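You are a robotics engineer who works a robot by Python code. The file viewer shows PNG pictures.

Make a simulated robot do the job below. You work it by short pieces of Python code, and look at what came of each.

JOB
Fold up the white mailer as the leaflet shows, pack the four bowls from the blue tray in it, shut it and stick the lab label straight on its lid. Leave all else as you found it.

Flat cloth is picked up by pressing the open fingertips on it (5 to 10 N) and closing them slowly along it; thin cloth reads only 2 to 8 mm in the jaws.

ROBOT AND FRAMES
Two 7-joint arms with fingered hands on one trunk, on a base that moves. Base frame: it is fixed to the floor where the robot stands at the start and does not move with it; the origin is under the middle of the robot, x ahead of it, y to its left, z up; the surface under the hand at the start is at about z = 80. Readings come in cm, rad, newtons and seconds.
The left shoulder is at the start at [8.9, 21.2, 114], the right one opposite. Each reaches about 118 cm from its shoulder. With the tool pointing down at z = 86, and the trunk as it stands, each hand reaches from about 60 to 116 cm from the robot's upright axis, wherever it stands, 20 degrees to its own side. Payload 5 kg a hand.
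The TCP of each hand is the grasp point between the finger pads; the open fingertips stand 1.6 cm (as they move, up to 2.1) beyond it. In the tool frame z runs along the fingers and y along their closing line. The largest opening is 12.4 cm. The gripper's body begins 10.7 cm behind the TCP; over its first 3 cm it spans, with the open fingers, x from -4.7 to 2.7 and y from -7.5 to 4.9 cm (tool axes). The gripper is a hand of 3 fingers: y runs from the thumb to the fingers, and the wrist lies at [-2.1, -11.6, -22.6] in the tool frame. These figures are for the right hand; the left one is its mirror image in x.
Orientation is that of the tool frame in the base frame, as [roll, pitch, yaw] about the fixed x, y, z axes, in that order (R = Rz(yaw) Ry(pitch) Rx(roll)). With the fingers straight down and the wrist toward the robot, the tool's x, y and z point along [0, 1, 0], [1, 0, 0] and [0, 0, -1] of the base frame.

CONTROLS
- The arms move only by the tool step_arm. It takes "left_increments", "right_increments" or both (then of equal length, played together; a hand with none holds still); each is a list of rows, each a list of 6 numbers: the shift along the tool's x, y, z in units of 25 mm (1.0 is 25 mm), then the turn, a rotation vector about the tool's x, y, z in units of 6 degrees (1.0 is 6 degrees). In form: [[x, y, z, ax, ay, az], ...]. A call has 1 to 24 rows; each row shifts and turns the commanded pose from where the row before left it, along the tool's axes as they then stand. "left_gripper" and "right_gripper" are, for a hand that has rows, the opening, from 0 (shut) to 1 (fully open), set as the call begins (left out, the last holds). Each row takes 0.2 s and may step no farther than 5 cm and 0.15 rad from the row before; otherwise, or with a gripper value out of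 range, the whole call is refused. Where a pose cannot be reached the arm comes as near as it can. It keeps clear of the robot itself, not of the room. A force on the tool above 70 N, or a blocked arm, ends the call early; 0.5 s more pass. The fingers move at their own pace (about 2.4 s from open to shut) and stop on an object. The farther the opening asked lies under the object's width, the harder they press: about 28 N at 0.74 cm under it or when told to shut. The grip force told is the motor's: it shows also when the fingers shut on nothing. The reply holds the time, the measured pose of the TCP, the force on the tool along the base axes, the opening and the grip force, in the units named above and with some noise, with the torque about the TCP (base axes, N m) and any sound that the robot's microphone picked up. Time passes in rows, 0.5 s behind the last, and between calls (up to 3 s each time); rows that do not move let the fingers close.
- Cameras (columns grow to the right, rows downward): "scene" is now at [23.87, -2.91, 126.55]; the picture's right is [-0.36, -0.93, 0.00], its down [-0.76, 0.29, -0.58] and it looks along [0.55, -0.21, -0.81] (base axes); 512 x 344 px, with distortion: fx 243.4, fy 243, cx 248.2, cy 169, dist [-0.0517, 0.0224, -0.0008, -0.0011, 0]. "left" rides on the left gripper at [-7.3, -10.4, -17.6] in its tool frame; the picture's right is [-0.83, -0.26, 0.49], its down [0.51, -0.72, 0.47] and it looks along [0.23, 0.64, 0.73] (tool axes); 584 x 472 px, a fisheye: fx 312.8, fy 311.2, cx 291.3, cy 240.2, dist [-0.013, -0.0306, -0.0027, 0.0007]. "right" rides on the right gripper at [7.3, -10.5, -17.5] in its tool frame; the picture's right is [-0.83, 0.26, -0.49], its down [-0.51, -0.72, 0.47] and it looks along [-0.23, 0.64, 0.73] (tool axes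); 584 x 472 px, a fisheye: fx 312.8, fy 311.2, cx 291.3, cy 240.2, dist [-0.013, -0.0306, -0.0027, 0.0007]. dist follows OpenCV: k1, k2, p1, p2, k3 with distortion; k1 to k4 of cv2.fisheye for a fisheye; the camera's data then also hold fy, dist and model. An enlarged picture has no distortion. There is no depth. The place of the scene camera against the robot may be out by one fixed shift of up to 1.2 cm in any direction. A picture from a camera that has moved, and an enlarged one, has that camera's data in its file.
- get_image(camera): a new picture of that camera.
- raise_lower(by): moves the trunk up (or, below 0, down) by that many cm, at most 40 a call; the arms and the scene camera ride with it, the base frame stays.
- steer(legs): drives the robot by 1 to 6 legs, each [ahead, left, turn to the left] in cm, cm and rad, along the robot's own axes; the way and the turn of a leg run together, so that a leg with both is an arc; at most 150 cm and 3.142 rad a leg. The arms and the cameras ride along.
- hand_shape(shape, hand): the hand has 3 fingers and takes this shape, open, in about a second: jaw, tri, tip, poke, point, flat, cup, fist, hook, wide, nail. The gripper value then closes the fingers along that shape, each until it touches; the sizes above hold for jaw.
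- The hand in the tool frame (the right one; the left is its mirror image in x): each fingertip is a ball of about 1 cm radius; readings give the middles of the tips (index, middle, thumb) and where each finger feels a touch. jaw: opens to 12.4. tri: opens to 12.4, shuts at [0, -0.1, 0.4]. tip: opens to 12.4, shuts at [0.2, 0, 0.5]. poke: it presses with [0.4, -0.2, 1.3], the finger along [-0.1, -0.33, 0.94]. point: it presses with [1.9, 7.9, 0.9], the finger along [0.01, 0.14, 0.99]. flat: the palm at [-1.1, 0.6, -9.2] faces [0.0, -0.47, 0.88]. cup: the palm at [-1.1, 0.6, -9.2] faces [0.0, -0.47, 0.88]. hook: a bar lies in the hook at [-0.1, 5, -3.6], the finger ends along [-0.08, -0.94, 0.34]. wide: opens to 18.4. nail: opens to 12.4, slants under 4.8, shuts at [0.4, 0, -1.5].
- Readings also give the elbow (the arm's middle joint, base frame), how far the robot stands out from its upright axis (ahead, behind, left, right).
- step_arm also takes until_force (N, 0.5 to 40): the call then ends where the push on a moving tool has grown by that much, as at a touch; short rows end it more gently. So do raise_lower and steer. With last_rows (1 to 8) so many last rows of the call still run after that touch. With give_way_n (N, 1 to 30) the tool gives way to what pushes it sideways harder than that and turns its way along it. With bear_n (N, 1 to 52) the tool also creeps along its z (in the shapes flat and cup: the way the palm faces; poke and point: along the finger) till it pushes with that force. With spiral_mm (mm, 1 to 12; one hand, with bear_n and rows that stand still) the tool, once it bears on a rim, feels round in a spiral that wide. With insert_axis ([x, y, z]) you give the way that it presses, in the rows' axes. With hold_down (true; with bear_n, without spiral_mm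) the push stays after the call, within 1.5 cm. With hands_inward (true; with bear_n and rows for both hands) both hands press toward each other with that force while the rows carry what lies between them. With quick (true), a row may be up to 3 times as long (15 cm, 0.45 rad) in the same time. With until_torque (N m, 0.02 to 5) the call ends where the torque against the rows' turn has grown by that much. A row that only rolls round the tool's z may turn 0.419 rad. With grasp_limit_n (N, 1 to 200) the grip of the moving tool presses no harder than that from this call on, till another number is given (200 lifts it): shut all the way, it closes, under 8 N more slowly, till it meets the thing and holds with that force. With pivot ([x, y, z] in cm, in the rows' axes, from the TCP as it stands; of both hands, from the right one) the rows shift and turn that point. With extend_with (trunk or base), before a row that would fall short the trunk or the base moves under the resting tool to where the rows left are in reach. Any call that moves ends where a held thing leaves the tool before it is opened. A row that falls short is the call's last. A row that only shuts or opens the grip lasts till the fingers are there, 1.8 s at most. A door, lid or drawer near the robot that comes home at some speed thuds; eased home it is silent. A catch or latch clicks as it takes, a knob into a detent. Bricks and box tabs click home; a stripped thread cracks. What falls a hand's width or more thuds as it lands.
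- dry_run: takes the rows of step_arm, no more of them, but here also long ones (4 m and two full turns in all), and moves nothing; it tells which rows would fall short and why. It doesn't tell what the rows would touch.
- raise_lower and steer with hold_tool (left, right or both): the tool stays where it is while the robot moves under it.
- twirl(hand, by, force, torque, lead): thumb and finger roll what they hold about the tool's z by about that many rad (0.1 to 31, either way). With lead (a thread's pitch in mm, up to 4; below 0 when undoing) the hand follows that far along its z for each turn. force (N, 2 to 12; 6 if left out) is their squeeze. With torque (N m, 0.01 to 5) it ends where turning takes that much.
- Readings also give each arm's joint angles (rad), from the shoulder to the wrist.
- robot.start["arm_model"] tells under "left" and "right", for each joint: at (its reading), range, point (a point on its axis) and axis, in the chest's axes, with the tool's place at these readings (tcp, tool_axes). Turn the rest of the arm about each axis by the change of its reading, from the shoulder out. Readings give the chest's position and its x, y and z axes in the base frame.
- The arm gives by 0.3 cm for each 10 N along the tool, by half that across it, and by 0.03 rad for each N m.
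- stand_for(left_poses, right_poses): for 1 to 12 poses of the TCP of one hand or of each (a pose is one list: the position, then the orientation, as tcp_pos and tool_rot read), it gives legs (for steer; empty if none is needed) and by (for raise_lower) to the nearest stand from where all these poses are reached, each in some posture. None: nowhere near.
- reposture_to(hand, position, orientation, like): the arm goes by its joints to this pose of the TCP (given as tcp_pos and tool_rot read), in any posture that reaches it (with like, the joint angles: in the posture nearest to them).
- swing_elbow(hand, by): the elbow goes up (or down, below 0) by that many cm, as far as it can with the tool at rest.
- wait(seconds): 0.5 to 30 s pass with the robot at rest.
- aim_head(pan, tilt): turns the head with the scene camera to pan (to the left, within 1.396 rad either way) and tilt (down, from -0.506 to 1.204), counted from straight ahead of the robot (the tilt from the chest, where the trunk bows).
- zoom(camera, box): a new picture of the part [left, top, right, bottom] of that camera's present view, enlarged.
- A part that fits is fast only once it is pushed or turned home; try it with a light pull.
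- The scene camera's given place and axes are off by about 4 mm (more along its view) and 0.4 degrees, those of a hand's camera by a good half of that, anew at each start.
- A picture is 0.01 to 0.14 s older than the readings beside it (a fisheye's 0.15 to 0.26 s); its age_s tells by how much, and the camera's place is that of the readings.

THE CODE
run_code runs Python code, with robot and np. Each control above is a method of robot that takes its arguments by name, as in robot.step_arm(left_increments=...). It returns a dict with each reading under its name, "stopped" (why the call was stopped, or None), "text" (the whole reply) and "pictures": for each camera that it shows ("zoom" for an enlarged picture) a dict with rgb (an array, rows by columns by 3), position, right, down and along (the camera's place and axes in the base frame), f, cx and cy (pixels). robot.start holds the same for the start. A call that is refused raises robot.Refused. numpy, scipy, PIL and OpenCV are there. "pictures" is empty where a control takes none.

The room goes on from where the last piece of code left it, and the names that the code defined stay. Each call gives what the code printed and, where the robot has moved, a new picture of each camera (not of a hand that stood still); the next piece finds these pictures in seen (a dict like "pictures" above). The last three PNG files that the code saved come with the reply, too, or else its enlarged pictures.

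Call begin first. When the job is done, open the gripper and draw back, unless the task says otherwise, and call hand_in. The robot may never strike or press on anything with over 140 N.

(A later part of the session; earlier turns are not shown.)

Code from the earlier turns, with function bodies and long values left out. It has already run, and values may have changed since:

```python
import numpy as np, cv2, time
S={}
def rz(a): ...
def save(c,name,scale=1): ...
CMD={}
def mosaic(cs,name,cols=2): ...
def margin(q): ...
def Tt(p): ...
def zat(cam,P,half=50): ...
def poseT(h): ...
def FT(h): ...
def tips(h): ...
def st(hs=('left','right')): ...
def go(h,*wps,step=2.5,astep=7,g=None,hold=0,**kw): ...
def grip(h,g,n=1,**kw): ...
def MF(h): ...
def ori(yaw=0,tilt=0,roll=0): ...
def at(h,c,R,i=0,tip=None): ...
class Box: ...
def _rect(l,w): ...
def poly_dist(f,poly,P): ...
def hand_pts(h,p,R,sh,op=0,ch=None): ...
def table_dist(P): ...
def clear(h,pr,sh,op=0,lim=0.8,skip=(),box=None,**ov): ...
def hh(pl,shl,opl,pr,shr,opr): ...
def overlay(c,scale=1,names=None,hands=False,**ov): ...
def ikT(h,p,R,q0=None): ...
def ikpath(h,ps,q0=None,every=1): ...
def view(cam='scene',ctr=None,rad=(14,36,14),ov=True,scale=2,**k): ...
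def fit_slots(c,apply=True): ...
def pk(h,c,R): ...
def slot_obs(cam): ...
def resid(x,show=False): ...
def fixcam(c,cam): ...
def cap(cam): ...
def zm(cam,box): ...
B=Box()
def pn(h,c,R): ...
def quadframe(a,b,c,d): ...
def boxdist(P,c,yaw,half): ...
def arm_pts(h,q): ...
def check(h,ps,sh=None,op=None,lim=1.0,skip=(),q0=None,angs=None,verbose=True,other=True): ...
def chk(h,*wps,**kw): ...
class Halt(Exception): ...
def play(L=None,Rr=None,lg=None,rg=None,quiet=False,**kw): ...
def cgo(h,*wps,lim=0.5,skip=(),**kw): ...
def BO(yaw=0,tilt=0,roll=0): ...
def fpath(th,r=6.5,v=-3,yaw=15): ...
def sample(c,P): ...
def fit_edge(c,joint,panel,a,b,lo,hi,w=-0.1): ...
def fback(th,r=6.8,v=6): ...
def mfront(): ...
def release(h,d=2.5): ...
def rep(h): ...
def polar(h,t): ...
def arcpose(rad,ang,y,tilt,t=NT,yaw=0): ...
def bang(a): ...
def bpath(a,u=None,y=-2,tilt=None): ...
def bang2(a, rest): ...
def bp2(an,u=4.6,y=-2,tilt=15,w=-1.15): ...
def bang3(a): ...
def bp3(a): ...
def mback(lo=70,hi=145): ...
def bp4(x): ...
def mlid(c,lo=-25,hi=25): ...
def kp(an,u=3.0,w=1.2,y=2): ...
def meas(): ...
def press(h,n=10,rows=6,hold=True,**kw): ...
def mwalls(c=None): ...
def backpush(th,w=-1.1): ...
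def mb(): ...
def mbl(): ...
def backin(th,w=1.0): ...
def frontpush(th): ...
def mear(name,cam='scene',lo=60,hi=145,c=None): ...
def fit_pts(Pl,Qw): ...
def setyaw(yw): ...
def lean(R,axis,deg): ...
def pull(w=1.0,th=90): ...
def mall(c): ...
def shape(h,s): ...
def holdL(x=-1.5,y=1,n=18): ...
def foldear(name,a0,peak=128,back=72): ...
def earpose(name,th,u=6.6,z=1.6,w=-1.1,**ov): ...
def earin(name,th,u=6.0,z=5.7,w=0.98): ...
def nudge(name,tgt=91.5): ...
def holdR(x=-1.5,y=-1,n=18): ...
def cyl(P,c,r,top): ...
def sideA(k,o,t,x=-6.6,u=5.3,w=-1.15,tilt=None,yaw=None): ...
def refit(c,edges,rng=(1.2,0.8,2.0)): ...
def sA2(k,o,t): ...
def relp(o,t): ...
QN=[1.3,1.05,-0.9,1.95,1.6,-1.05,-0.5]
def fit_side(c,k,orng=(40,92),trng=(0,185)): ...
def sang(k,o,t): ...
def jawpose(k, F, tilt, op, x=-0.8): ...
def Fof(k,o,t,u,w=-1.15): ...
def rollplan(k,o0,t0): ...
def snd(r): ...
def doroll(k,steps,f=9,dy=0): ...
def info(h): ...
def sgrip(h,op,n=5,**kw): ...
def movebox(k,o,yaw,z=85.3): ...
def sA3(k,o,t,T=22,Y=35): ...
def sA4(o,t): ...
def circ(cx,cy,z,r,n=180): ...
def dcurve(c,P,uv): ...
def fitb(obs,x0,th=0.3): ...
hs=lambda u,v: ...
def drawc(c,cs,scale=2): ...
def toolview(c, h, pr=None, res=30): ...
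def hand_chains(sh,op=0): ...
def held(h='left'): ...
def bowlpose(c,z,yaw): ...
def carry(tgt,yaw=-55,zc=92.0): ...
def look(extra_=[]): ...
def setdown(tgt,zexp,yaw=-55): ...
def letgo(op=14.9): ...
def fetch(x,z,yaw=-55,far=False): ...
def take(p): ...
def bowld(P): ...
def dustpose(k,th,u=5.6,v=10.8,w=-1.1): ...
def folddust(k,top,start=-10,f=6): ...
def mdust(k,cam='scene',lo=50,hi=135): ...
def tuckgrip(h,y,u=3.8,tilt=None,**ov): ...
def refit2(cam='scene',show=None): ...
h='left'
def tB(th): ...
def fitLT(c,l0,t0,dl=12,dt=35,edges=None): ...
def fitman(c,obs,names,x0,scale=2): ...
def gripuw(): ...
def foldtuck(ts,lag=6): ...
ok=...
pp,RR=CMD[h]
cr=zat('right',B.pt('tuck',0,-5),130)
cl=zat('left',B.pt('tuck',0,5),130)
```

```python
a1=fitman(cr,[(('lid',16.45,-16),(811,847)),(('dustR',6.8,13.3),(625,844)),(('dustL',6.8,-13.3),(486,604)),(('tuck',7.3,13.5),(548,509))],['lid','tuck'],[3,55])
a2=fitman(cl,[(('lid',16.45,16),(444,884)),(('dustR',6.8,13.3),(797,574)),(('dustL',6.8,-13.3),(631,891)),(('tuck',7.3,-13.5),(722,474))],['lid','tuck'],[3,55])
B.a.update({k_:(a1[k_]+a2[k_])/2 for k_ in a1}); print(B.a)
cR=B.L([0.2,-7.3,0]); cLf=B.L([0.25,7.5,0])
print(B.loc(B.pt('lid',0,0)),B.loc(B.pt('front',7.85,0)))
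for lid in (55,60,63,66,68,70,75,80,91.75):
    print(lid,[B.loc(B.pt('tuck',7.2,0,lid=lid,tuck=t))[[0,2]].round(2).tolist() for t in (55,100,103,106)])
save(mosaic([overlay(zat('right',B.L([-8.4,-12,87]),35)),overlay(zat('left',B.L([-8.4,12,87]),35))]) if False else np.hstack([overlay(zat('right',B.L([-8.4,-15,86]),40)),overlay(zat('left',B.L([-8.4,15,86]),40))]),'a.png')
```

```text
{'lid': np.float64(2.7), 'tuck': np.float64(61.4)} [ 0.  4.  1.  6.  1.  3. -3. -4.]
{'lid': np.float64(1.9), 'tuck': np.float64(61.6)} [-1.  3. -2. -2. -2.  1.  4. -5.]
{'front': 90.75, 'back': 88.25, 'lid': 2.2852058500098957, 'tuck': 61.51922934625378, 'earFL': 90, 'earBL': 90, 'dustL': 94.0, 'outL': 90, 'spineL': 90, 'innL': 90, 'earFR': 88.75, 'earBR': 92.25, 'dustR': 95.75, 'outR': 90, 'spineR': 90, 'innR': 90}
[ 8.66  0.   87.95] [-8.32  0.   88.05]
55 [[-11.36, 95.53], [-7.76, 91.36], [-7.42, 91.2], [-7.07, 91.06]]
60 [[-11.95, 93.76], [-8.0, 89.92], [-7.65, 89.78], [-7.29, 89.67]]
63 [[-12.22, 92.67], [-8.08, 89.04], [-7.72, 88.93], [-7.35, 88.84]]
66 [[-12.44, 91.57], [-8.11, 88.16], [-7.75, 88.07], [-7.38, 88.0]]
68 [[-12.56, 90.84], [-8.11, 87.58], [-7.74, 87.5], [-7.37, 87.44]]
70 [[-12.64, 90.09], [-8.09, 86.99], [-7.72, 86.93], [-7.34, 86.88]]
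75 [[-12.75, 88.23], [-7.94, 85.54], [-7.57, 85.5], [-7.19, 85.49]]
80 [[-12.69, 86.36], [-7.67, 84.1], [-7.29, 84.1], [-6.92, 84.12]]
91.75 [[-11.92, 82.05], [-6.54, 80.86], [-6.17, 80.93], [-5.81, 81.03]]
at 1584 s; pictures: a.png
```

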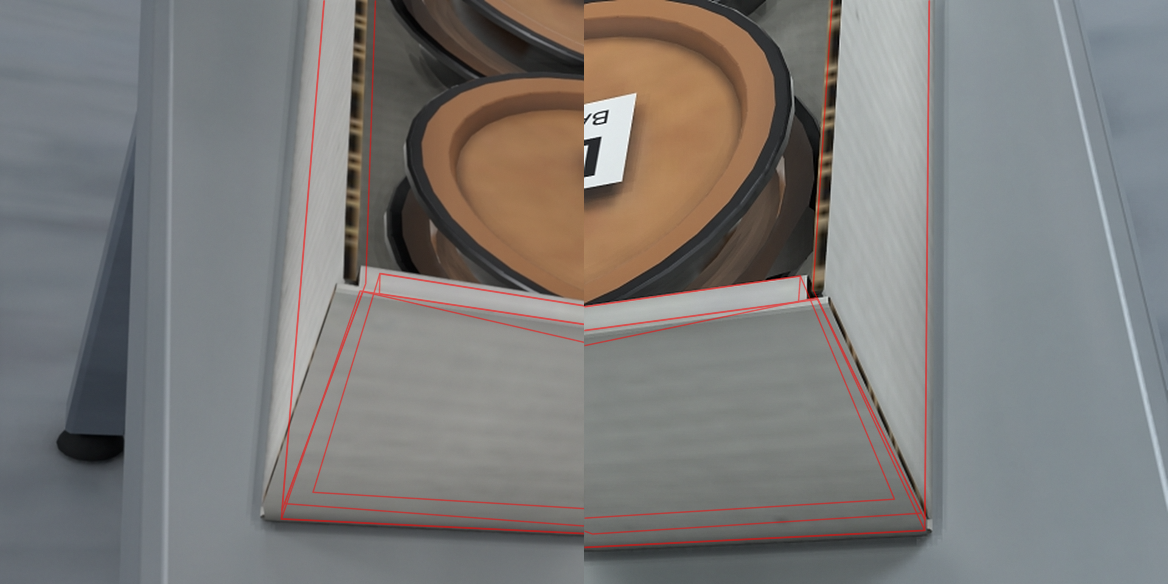

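```python
h='right'
def Fl(lid,a=4.0,w=-1.2): return B.loc(B.pt('lid',16.45-a,0,w,lid=lid))
def Tk(lid,tuck,u=5.2,w=-1.3): return B.loc(B.pt('tuck',u,0,w,lid=lid,tuck=tuck))
def lidpose(F,tilt,op,y=0.0):
    R=BO(0,tilt); c=B.L([F[0],y,F[2]]); return (c-R@np.array([0,op/2+0.95,0.48]),R)
def pinchpose(lid,tuck,a=4.0,u=5.2):
    F=Fl(lid,a); T=Tk(lid,tuck,u); d=F-T; op=np.hypot(d[0],d[2])-2.0; tilt=np.degrees(np.arctan2(d[2],d[0]))
    return lidpose(F,tilt,op),op,tilt
S1=[(l,lidpose(Fl(l,np.interp(l,[0,50],[3.0,4.0])),-4,12.4)) for l in (-4,2,8,14,20,26,32,38,44,50,54)]
q=ikT(h,*S1[0][1])[0]
check(h,[p for l,p in S1],sh='jaw',op=12.4,angs=[{'lid':max(l,2)} for l,p in S1],lim=1.2)
for l,t in [(54,61),(55,70),(56,80),(57,90),(58,98),(59,104),(63,104),(66,104),(68,104),(69,104),(70,104)]:
    pr,op,tilt=pinchpose(l,t); print(l,t,'op %.2f tilt %.1f'%(op,tilt),B.loc(B.pt('tuck',7.2,0,-0.25,lid=l,tuck=t))[[0,2]].round(2),clear(h,pr,'jaw',op,lim=0.7,lid=l,tuck=t), '%.2f'%margin(ikT(h,*pr,q)[0]))
def stoppose(dx=0):
    R=lean(BO(-90,25),rz(B.yaw)@np.array([0,1,0]),15)
    return at('left',B.L([9.75+dx,7,83.5]),R,tip=[-0.8,1.0,0.5])
sp=stoppose(); print(sp, sp[0]+sp[1]@[2.1,-11.6,-22.6]); print(clear('left',sp,'jaw',0,lim=1.0,lid=54))
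print(ikT('left',*sp))
```

```text
right n 11 minmargin 0.12 q [ 1.28  0.4  -0.97  2.04  0.48 -1.89  1.16] {'index-lid': (0.1, 10, '18/18'), 'index-tuck': (0.7, 1, '12/18'), 'middle-lid': (0.1, 10, '16/16'), 'middle-tuck': (1.0, 1, '12/16')}
54 61 op 7.21 tilt -4.0 [-11.06  95.4 ] ['index[16/16]-lid 0.1', 'middle[16/16]-lid 0.1', 'thumb[19/19]-tuck 0.2'] 0.16
55 70 op 6.99 tilt 2.1 [-10.68  94.05] ['index[16/16]-lid 0.1', 'middle[16/16]-lid 0.1', 'thumb[19/19]-tuck 0.2'] 0.20
56 80 op 6.68 tilt 8.8 [-10.03  92.71] ['index[16/16]-lid 0.1', 'middle[16/16]-lid 0.1', 'thumb[19/19]-tuck 0.2'] 0.25
57 90 op 6.31 tilt 15.6 [-9.17 91.55] ['index[16/16]-lid 0.1', 'middle[16/16]-lid 0.1', 'thumb[19/19]-tuck 0.2'] 0.30
58 98 op 5.97 tilt 21.3 [-8.37 90.71] ['index[16/16]-lid 0.1', 'middle[16/16]-lid 0.1', 'thumb[19/19]-tuck 0.2'] 0.33
59 104 op 5.69 tilt 25.9 [-7.73 90.11] ['index[16/16]-lid 0.1', 'middle[16/16]-lid 0.1', 'thumb[19/19]-tuck 0.2'] 0.36
63 104 op 5.69 tilt 29.9 [-7.84 88.96] ['index[16/16]-lid 0.1', 'middle[16/16]-lid 0.1', 'thumb[19/19]-tuck 0.2'] 0.38
66 104 op 5.69 tilt 32.9 [-7.87 88.09] ['index[16/16]-lid 0.1', 'middle[16/16]-lid 0.1', 'thumb[19/19]-tuck 0.2'] 0.38
68 104 op 5.69 tilt 34.9 [-7.87 87.52] ['index[16/16]-lid 0.1', 'middle[16/16]-lid 0.1', 'thumb[19/19]-front 0.6', 'thumb[19/19]-tuck 0.2'] 0.39
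69 104 op 5.69 tilt 35.9 [-7.86 87.23] ['index[16/16]-lid 0.1', 'middle[16/16]-lid 0.1', 'thumb[19/19]-front 0.3', 'thumb[19/19]-tuck 0.2'] 0.39
70 104 op 5.69 tilt 36.9 [-7.84 86.94] ['index[16/16]-lid 0.1', 'middle[16/16]-lid 0.1', 'thumb[19/19]-front 0.0', 'thumb[19/19]-tuck 0.2'] 0.39
(array([ 5.7 , 11.32, 83.32]), array([[ 0.96,  0.03, -0.27],
       [-0.08, -0.91, -0.4 ],
       [-0.26,  0.41, -0.88]])) [13.48 30.78 97.83]
['index[16/16]-back 0.1', 'thumb[18/18]-back 0.7']
(array([ 1.62,  0.3 , -1.56,  0.46,  2.61, -1.46, -1.6 ]), True)
at 1584 s; pictures: none, as the robot has not moved
```

```python
def stoppose(dx=0,yaw=-90,tilt=25,ln=15,y=7,z=83.5):
    R=lean(BO(yaw,tilt),rz(B.yaw)@np.array([0,1,0]),ln)
    return at('left',B.L([9.75+dx,y,z]),R,tip=[-0.8,1.0,0.5])
for kw in [dict(ln=0,y=10),dict(ln=5,y=10),dict(ln=0,y=12,yaw=-85),dict(ln=0,y=12,tilt=10),dict(ln=3,y=9,tilt=10),dict(ln=0,y=9,tilt=0)]:
    sp=stoppose(**kw); q,ok=ikT('left',*sp,np.array(QN)); print(kw,ok,q,'%.2f'%margin(q),clear('left',sp,'jaw',0,lim=1.0,lid=54), hh(sp,'jaw',0,S1[-1][1],'jaw',12.4))
```

```text
{'ln': 0, 'y': 10} True [ 1.39  0.43 -0.91  0.79  2.03 -1.39 -1.6 ] 0.61 ['index[10/16]-back -0.1', 'index[10/16]-lid -0.0', 'thumb[6/18]-back 0.2', 'thumb[9/18]-lid 0.5', 'thumb[7/18]-earBL 0.2', 'thumb[7/18]-dustL 0.7', 'thumb[6/18]-outL 0.3', 'thumb[6/18]-spineL 0.7', 'thumb[9/18]-innL 0.9'] (13.2, 'index', 'index')
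{'ln': 5, 'y': 10} True [ 1.43  0.39 -0.93  0.69  2.04 -1.45 -1.57] 0.55 ['index[16/16]-back 0.2', 'index[10/16]-lid 0.3', 'thumb[7/18]-back 0.6', 'thumb[9/18]-lid 0.8', 'thumb[7/18]-earBL 0.6', 'thumb[6/18]-outL 0.7'] (13.8, 'index', 'index')
{'ln': 0, 'y': 12, 'yaw': -85} True [ 1.35  0.48 -0.89  0.87  2.03 -1.32 -1.54] 0.69 ['index[10/16]-back -0.1', 'index[10/16]-lid -0.1', 'thumb[11/18]-back 0.1', 'thumb[11/18]-earBL 0.1', 'thumb[11/18]-outL 0.2', 'thumb[9/18]-spineL 1.0', 'thumb[12/18]-innL 0.7'] (14.6, 'index', 'index')
{'ln': 0, 'y': 12, 'tilt': 10} True [ 1.44  0.47 -1.    0.92  1.83 -1.35 -1.44] 0.65 ['index[10/16]-back -0.1', 'index[10/16]-lid -0.1', 'thumb[10/18]-back 0.3', 'thumb[11/18]-lid 0.5', 'thumb[10/18]-earBL 0.3', 'thumb[10/18]-dustL 0.7', 'thumb[10/18]-outL 0.6', 'thumb[10/18]-spineL 0.9', 'thumb[10/18]-innL 1.0'] (12.6, 'index', 'index')
{'ln': 3, 'y': 9, 'tilt': 10} True [ 1.46  0.42 -1.01  0.89  1.83 -1.37 -1.39] 0.64 ['index[10/16]-back 0.1', 'index[10/16]-lid 0.2', 'thumb[10/18]-back 0.5', 'thumb[10/18]-lid 0.5'] (11.1, 'index', 'index')
{'ln': 0, 'y': 9, 'tilt': 0} True [ 1.47  0.44 -1.06  1.01  1.66 -1.33 -1.27] 0.67 ['index[10/16]-back -0.1', 'index[8/16]-lid -0.1', 'thumb[11/18]-back 0.4', 'thumb[11/18]-lid 0.4'] (9.7, 'palm1', 'index')
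at 1584 s; pictures: none, as the robot has not moved
```

```python
print(S['right_opening'],S['right_shape'])
sgrip(h,12.4,n=3)
p0=lidpose(Fl(-4,3.0),-4,12.4)
cgo(h,(B.L([0,-30,114]),BO(35,10)),(p0[0]+[0,0,9],p0[1]),quiet=True)
r=cgo(h,p0,step=1.0,until_force=3,quiet=True); print(r['stopped']); st(h)
def stage1(ls):
    for l in ls:
        r=go(h,lidpose(Fl(l,np.interp(l,[0,50],[3.0,4.0])),-4,12.4),step=0.6,until_force=6,hold=2,quiet=True); snd(r)
        print(l,rz(-B.yaw)@MF(h),S.get(h+'_touch'),r['stopped']); B.a['lid']=max(l,2)
        if r['stopped']: return False
    return True
ok=stage1([2,8,14,20,26,32])
save(overlay(zat('left',B.L([2,8,93]),130),2),'a.png'); save(overlay(view(ctr=B.L([2,0,90]),rad=(12,22,14)),2),'b.png')
```

```text
11.46 jaw
op 11.46 g 0.1 F [-0.02 -0.2   0.01] tips [[-29.87, 102.99], [-31.17, 102.76], [-41.22, 96.89]] []
None
R p [ -1.34   3.89 102.45] F [-0.29  0.21 -0.1 ] op 11.45 g 0.1 dcmd [-0.08 -0.09 -0.26] 0.4deg mar 0.28 el [-31. -34. 110.]
2 [ 0.43 -0.15  0.15] None None
8 [ 0.41  0.63 -0.21] [[1.0, 5.33, -2.23], None, None] None
14 [0.74 0.01 0.27] [[0.87, 5.82, 0.61], None, None] None
20 [ 1.72  0.25 -0.06] [[0.79, 5.45, 0.94], None, None] None
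26 [ 2.39 -0.3   1.59] [[0.86, 5.68, 0.89], None, None] None
32 [ 2.07 -0.69  2.05] [[0.8, 5.54, 0.97], None, None] None
at 1606 s; pictures: scene, right, a.png, b.png
```

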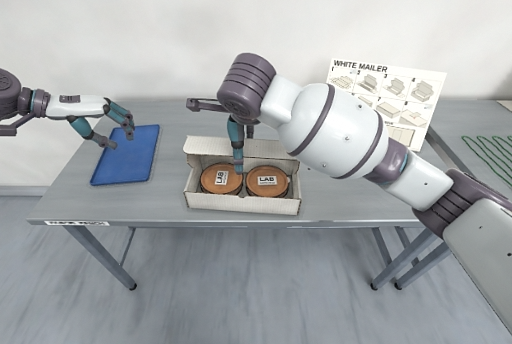

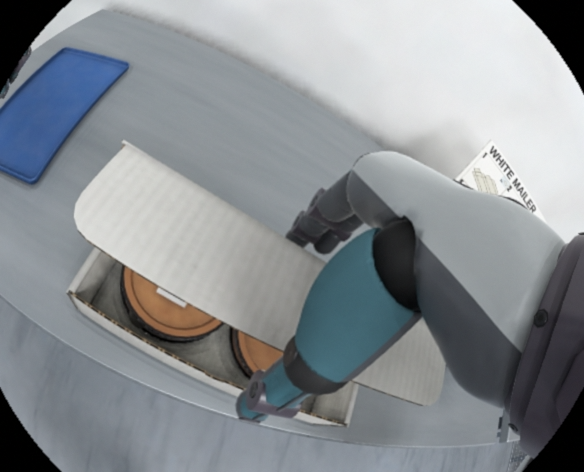

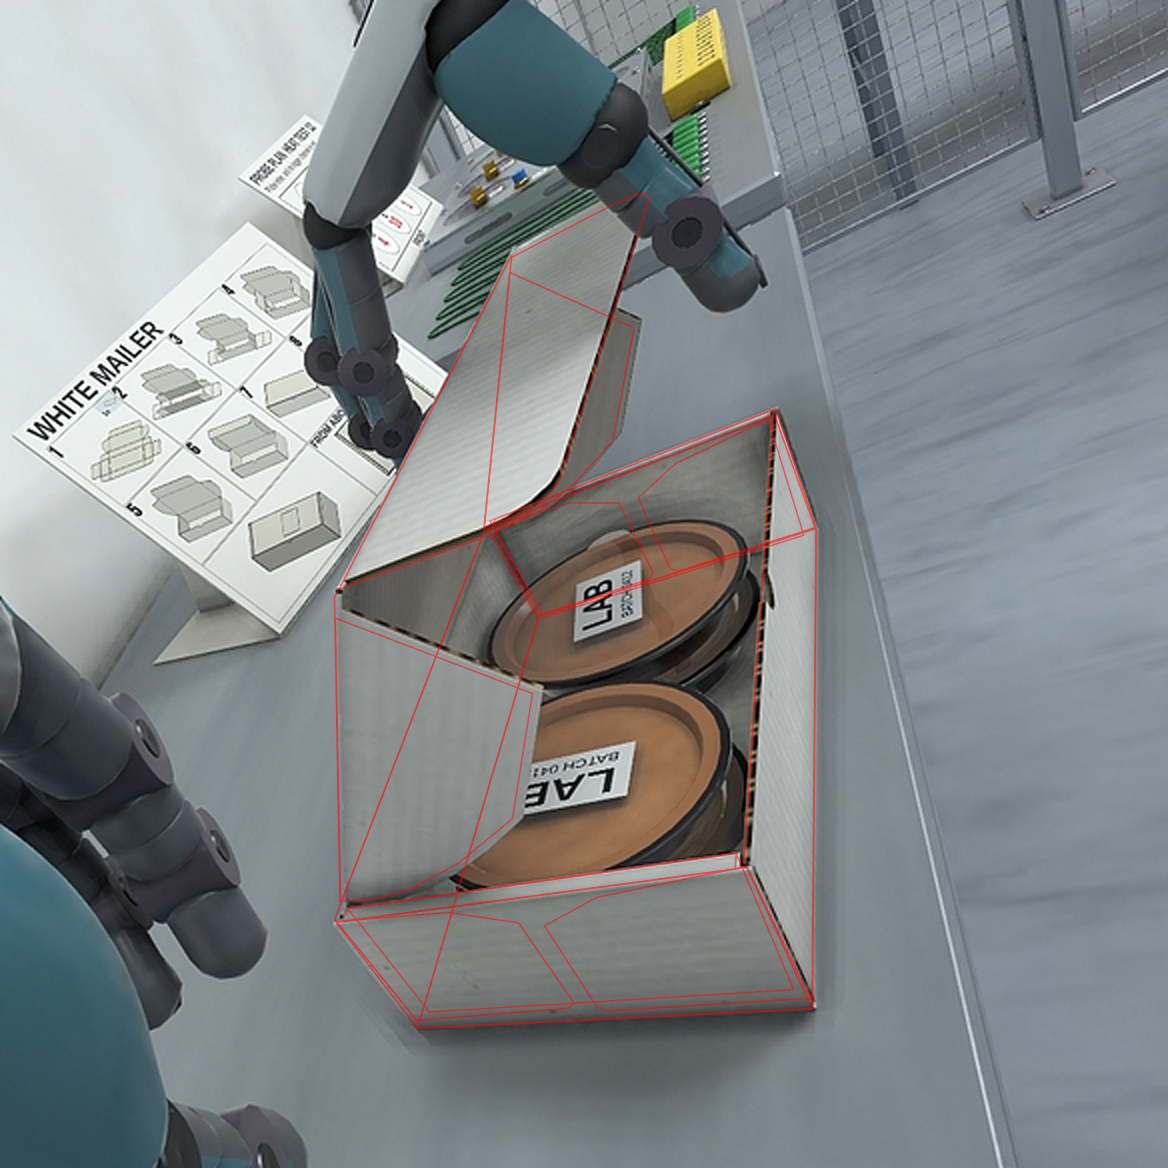

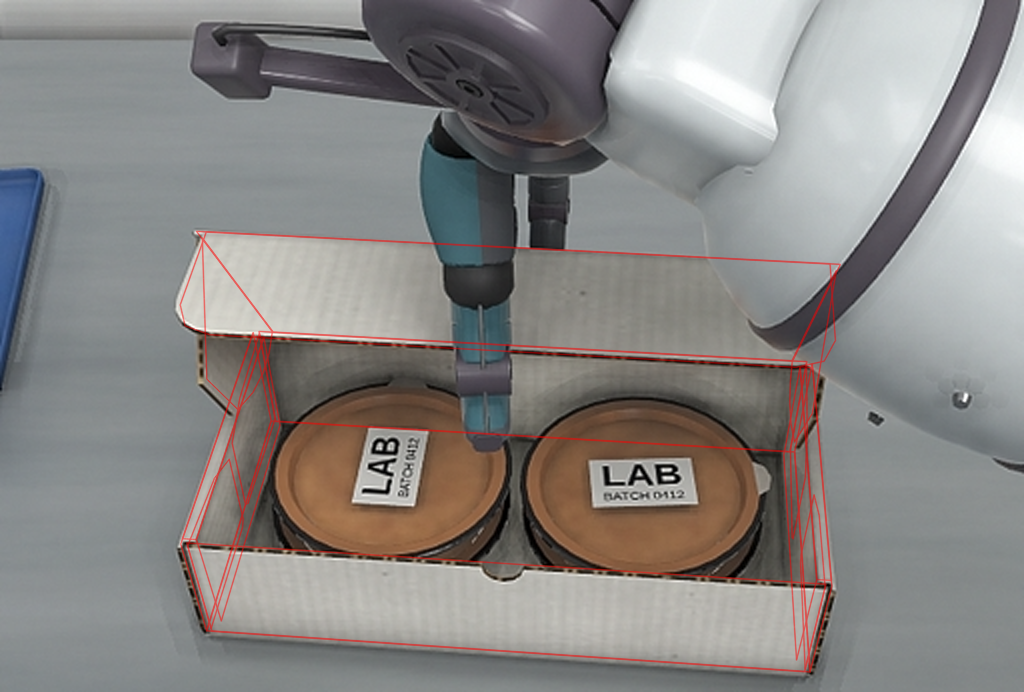

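```python
print(S['right_fingertips'])
ok=stage1([37,42,46,50,54])
cl=zat('left',B.L([0,8,92]),130); save(overlay(cl,2),'a.png'); save(overlay(view(ctr=B.L([2,0,88]),rad=(12,22,12)),2),'b.png')
```

```text
[[0.81, 6.18, 0.67], [-1.6, 7.08, 0.49], [0.06, -7.21, 0.15]]
37 [2.76 0.44 0.29] [[0.87, 5.26, 1.13], None, None] None
42 [1.46 0.11 2.2 ] [[0.75, 5.51, 1.24], None, None] None
46 [ 1.74 -0.12  1.72] [[0.88, 5.52, 1.23], None, None] None
50 [ 2.18 -0.42  0.64] [[0.85, 5.64, 1.2], None, None] None
54 [ 2.55 -0.33  1.68] [[0.8, 5.74, 1.32], None, None] None
at 1615 s; pictures: scene, right, a.png, b.png
```

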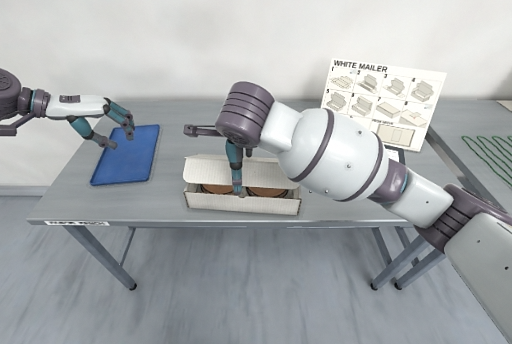

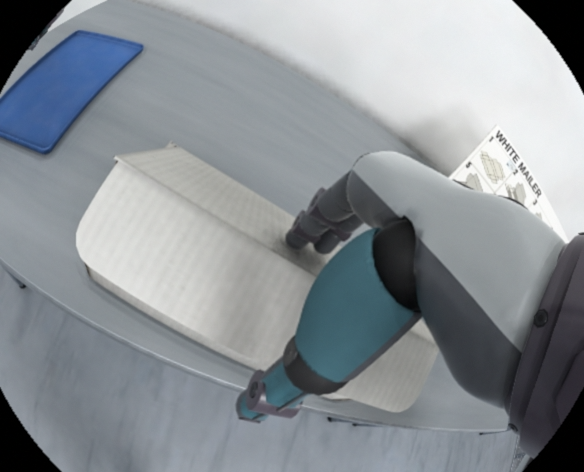

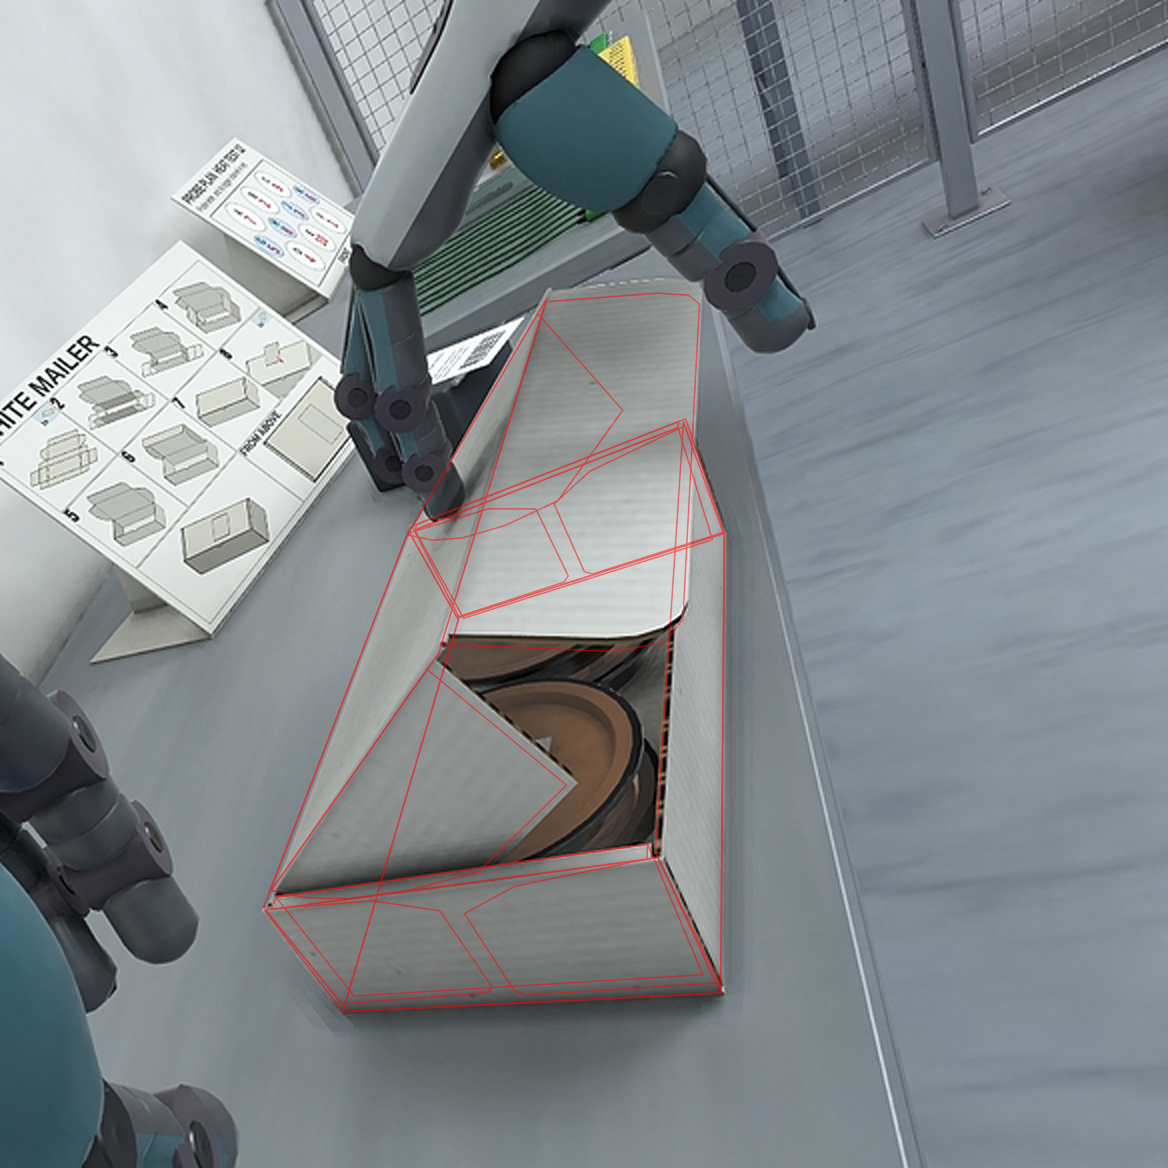

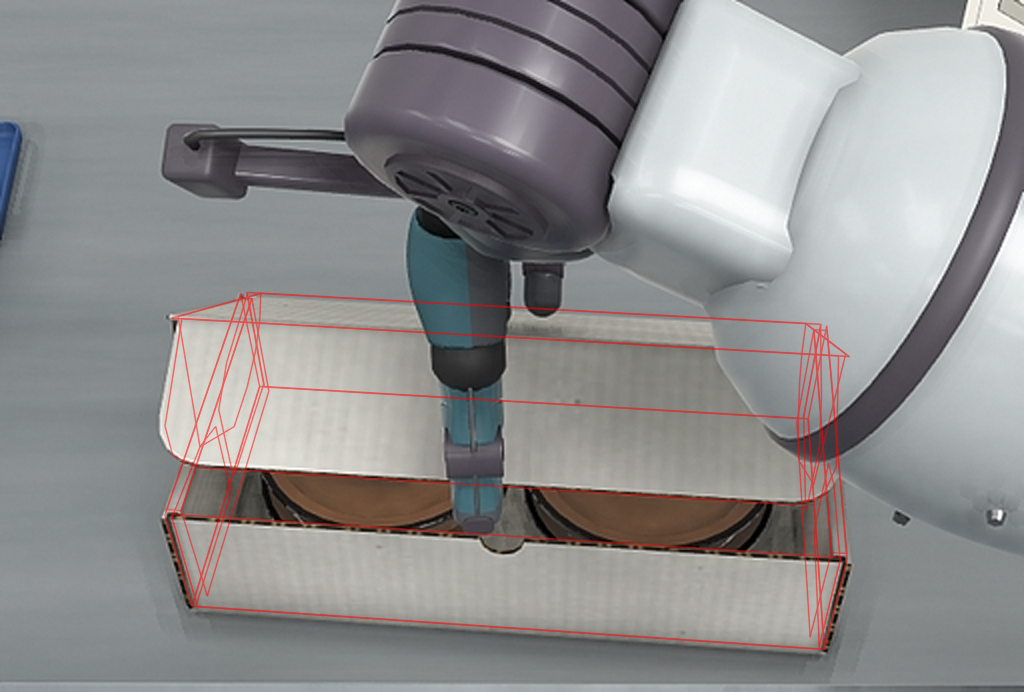

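```python
for op in (10.8,9.2,7.8):
    try: r=go(h,lidpose(Fl(54,4.0),-4,op),step=0.45,g=op/12.4,hold=2,quiet=True); snd(r)
    except Halt as e: print(e)
    print(op,S['right_opening'],S['right_fingertips'],rz(-B.yaw)@MF(h),S.get(h+'_touch'))
S['_gright']=7.8
cl=zat('left',B.L([0,8,92]),130); save(overlay(cl,2,hands=True),'a.png')
sgrip('left',0.0,n=6)
sp=stoppose(dx=1.2,ln=8,y=9,tilt=10)
cgo('left',(B.L([13,26,95]),sp[1]),(sp[0]+[1,4,4],sp[1]),sp,lim=0.6,quiet=True)
r=go('left',stoppose(dx=-0.6,ln=8,y=9,tilt=10),step=0.15,until_force=1.5,quiet=True); print(r['stopped'],B.loc(tips('left')[0]),S.get('left_touch'))
save(overlay(cap('left'),2,hands=True),'b.png')
```

```text
10.8 10.87 [[0.79, 6.48, 0.45], [-1.64, 6.53, 0.53], [-0.01, -6.45, 0.39]] [ 0.91 -0.2   0.81] [[0.8, 5.89, 1.21], [-1.56, 5.87, 1.21], None]
9.2 9.77 [[0.8, 6.24, 0.49], [-1.54, 6.22, 0.37], [0.08, -5.65, 0.39]] [1.   0.21 1.24] [[0.85, 5.58, 1.14], [-1.44, 5.58, 1.09], [-0.03, -4.77, 0.66]]
7.8 8.19 [[0.86, 5.2, 0.5], [-1.48, 5.3, 0.51], [-0.02, -4.77, 0.38]] [0.14 0.3  1.54] [[0.83, 4.63, 1.1], [-1.77, 4.84, 1.39], [0.0, -4.19, 1.26]]
op 0.00 g 27.8 F [ 0.08 -0.13 -0.06] tips [[33.0, 101.81], [34.48, 101.78], [34.35, 101.63]] []
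   >> left_touch: [[-2.06, 1.44, -1.11], -, -]
   >> right_touch: [-, [-1.84, 4.48, 1.66], [-0.03, -3.97, 1.31]]
   >> stopped in row 12 (left hand): the force on the tool changed by as much as was asked; the commanded pose now lies on the row's line, as far along as the tool got
stopped in row 12 (left hand): the force on the tool changed by as much as was asked; the commanded pose now lies on the row's line, as far along as the tool got [ 9.13  9.39 83.4 ] [[-2.06, 1.44, -1.11], None, None]
at 1631 s; pictures: scene, right, left, a.png, b.png
```

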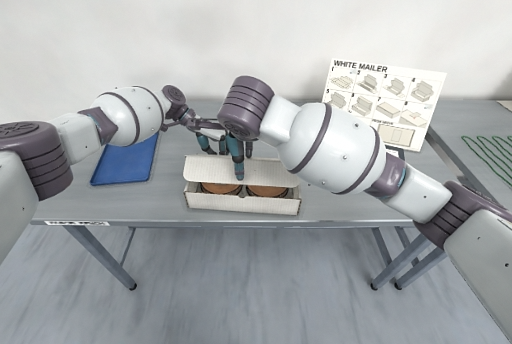

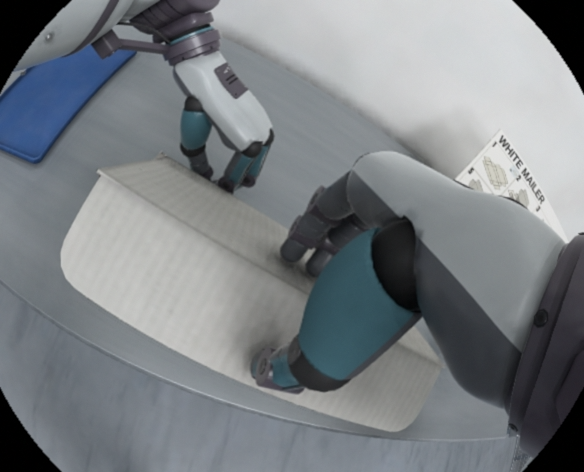

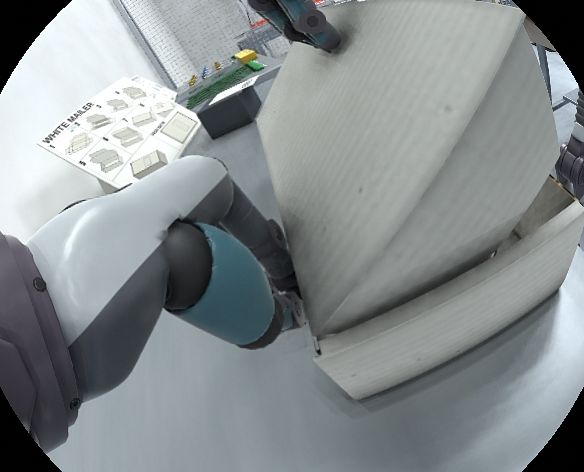

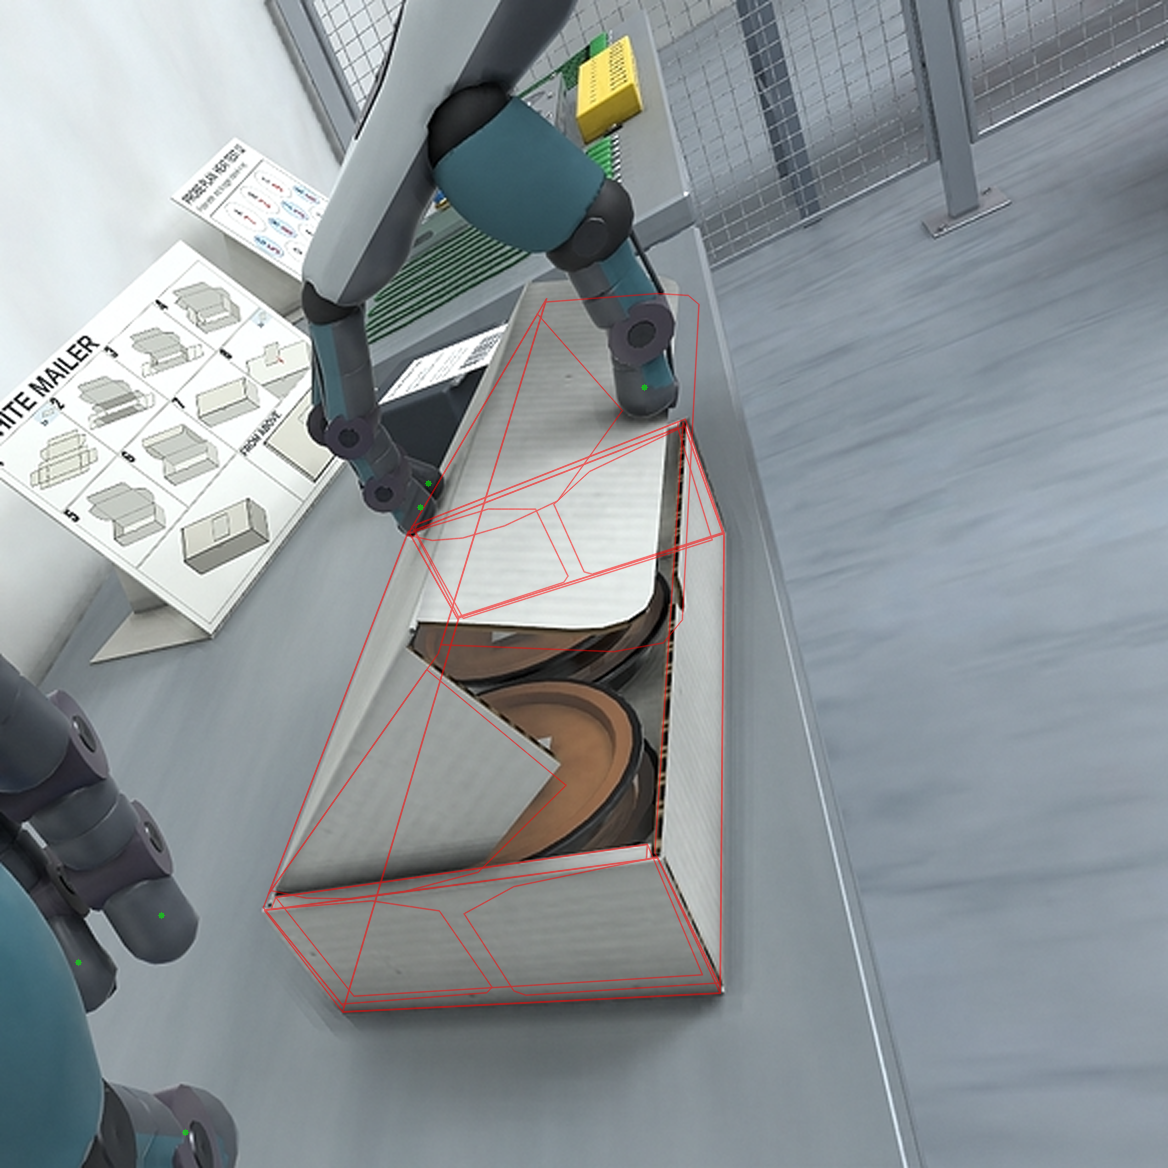

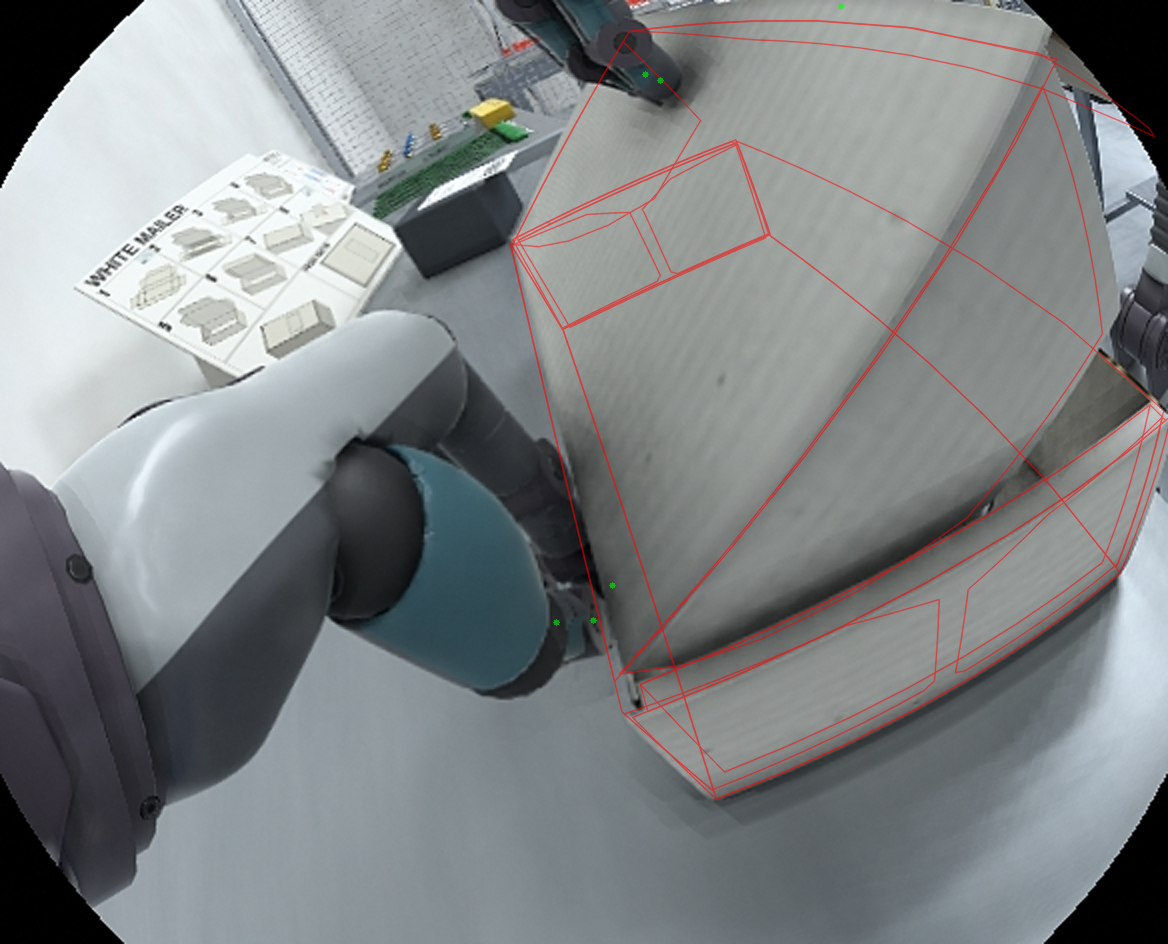

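```python
from scipy.optimize import brentq
ED3=[('front',(7.85,-15.5),(7.85,-2),40),('front',(7.85,2),(7.85,15.5),40),('outL',(1,8.42),(7.3,8.42),25),('outR',(1,-8.42),(7.3,-8.42),25)]
c=zat('scene',B.L([-3,0,85]),68); refit(c,ED3,rng=(1.0,1.0,2.5))
B.a['back']=89.0
def linkstate(upd_=True):
    tp=tips('right'); F=(tp[0]+tp[1])/2; T=tp[2]
    def wl(l): f=B.frames(lid=l)['lid']; return min((tp[0]-f[0])@f[3],(tp[1]-f[0])@f[3],key=abs)+1.15
    l=brentq(wl,20,100)
    f=B.frames(lid=l)['lid']; a=16.45-(F-f[0])@f[1]
    def wt(t): f=B.frames(lid=l,tuck=t)['tuck']; return (T-f[0])@f[3]+1.25
    try: t=brentq(wt,20,135)
    except: t=np.nan
    f=B.frames(lid=l,tuck=t)['tuck']; u=(T-f[0])@f[1]
    tip=B.loc(B.pt('tuck',7.25,0,-0.25,lid=l,tuck=t))
    print('lid %.1f a %.1f tuck %.1f u %.1f tip(x,z) %.2f %.2f'%(l,a,t,u,tip[0],tip[2]),'op %.2f g %.1f'%(S['right_opening'],S['right_grasp_force']),'FR',rz(-B.yaw)@MF('right'),'FL',rz(-B.yaw)@FT('left'),[x is not None for x in S.get('right_touch') or []])
    if upd_: B.a.update(lid=float(l),tuck=float(t))
    return l,t
grip('right',None,n=3,quiet=True); linkstate()
save(overlay(c,2,hands=True),'a.png'); save(overlay(cap('right'),2,hands=True),'b.png')
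```

```text
refit [-45.88  -0.    -0.     0.  ] [-5.5   4.15 80.2 ] -5.00
lid 52.1 a 3.8 tuck 60.2 u 5.3 tip(x,z) -11.09 95.88 op 7.18 g 0.1 FR [ 0.42 -0.1   1.  ] FL [-0.3   0.63  0.2 ] [False, True, True]
at 1632 s; pictures: scene, a.png, b.png
```

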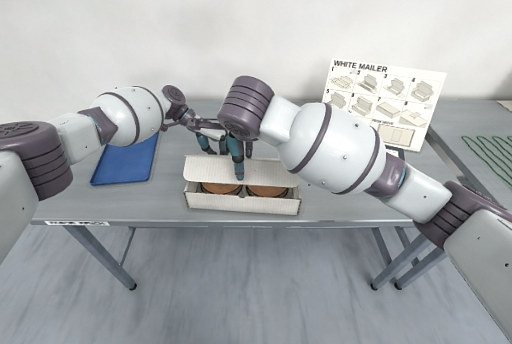

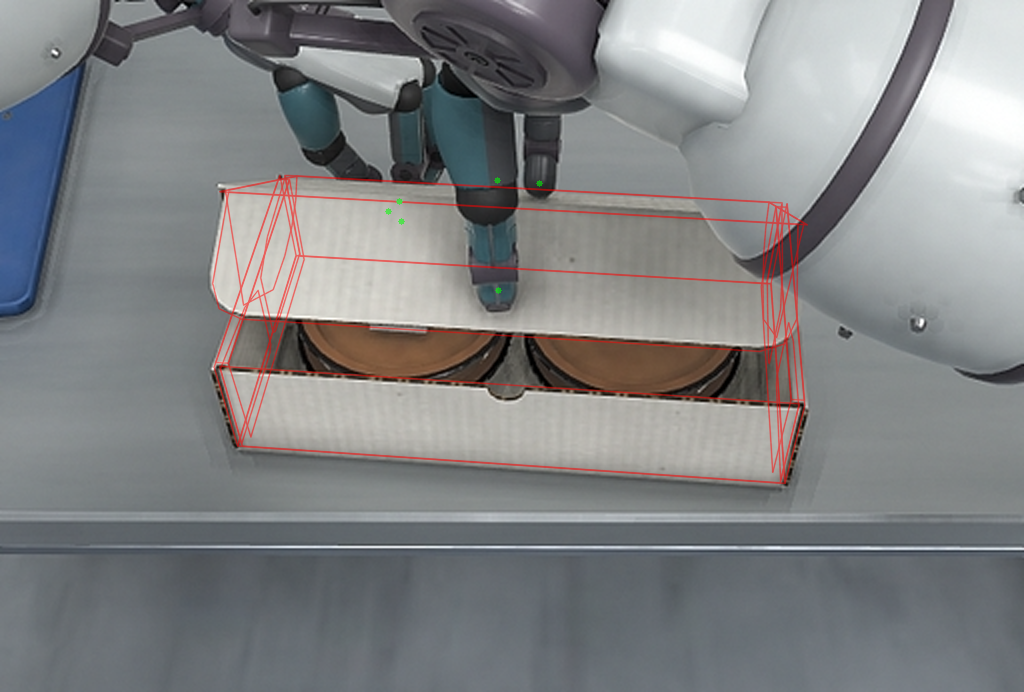

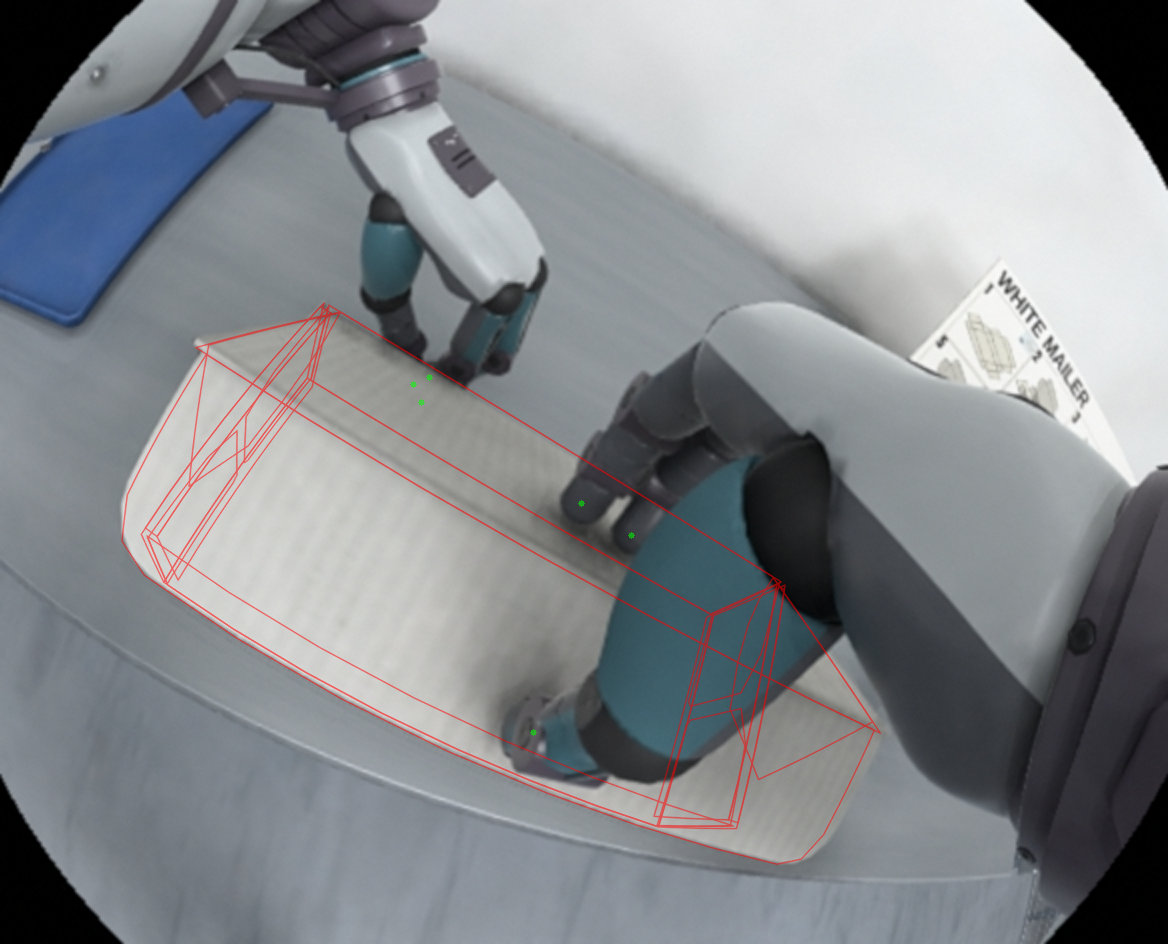

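```python
def pstep(l,t,a=4.2,u=5.1,f=10):
    pr,op,tilt=pinchpose(l,t,a,u)
    for tr in range(3):
        r=go(h,pr,step=0.35,astep=2.5,until_force=f,quiet=True); snd(r)
        if not(r['stopped'] and 'left the tool' in str(r['stopped'])+r['text']): break
    if r['stopped']: print('STOP',r['stopped']); return False
    try:
        if abs(op-S['_gright'])>=0.33: S['_gright']=op; r=grip(h,op/12.4,n=4,quiet=True)
        else: r=grip(h,None,n=3,quiet=True)
    except Halt as e: print(e)
    snd(r); print('cmd',l,t,'op %.2f'%S['_gright'],end=' -> '); linkstate(); return True
for l,t in [(53,64),(54,72),(55,80),(56,88),(57,95)]:
    if not pstep(l,t): break
c=zat('scene',B.L([-3,0,87]),68)
save(overlay(c,2,hands=True),'a.png'); save(overlay(cap('right'),2,hands=True),'b.png')
```

```text
cmd 53 64 op 7.22 -> lid 52.8 a 3.7 tuck 62.5 u 4.7 tip(x,z) -11.09 95.35 op 6.44 g 3.2 FR [-0.49  0.28  1.65] FL [ 1.12 -0.02 -0.3 ] [True, True, True]
   >> right_touch: [-, -, [0.09, -4.25, 1.17]]
   >> stopped in row 3 (right hand): the held thing left the tool; the commanded pose is now the measured one
cmd 54 72 op 7.22 -> lid 53.6 a 4.1 tuck 68.5 u 5.4 tip(x,z) -10.85 94.40 op 7.13 g 0.0 FR [-1.73  1.14  1.7 ] FL [ 0.58 -0.28 -0.1 ] [False, False, True]
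cmd 55 80 op 6.75 -> lid 55.0 a 4.0 tuck 76.4 u 5.3 tip(x,z) -10.44 93.10 op 6.80 g 0.1 FR [-2.54  0.99  2.23] FL [-0.1  -0.49  0.7 ] [False, False, True]
cmd 56 88 op 6.75 -> lid 56.1 a 4.0 tuck 81.7 u 5.5 tip(x,z) -10.08 92.25 op 6.72 g 0.0 FR [-3.64  0.28  2.28] FL [-0.22  0.23 -0.5 ] [False, False, True]
cmd 57 95 op 6.15 -> lid 57.6 a 4.1 tuck 89.5 u 5.2 tip(x,z) -9.43 91.13 op 6.26 g 0.1 FR [-3.97  0.62  2.56] FL [ 0.19  0.31 -0.1 ] [False, False, True]
at 1646 s; pictures: scene, right, a.png, b.png
```

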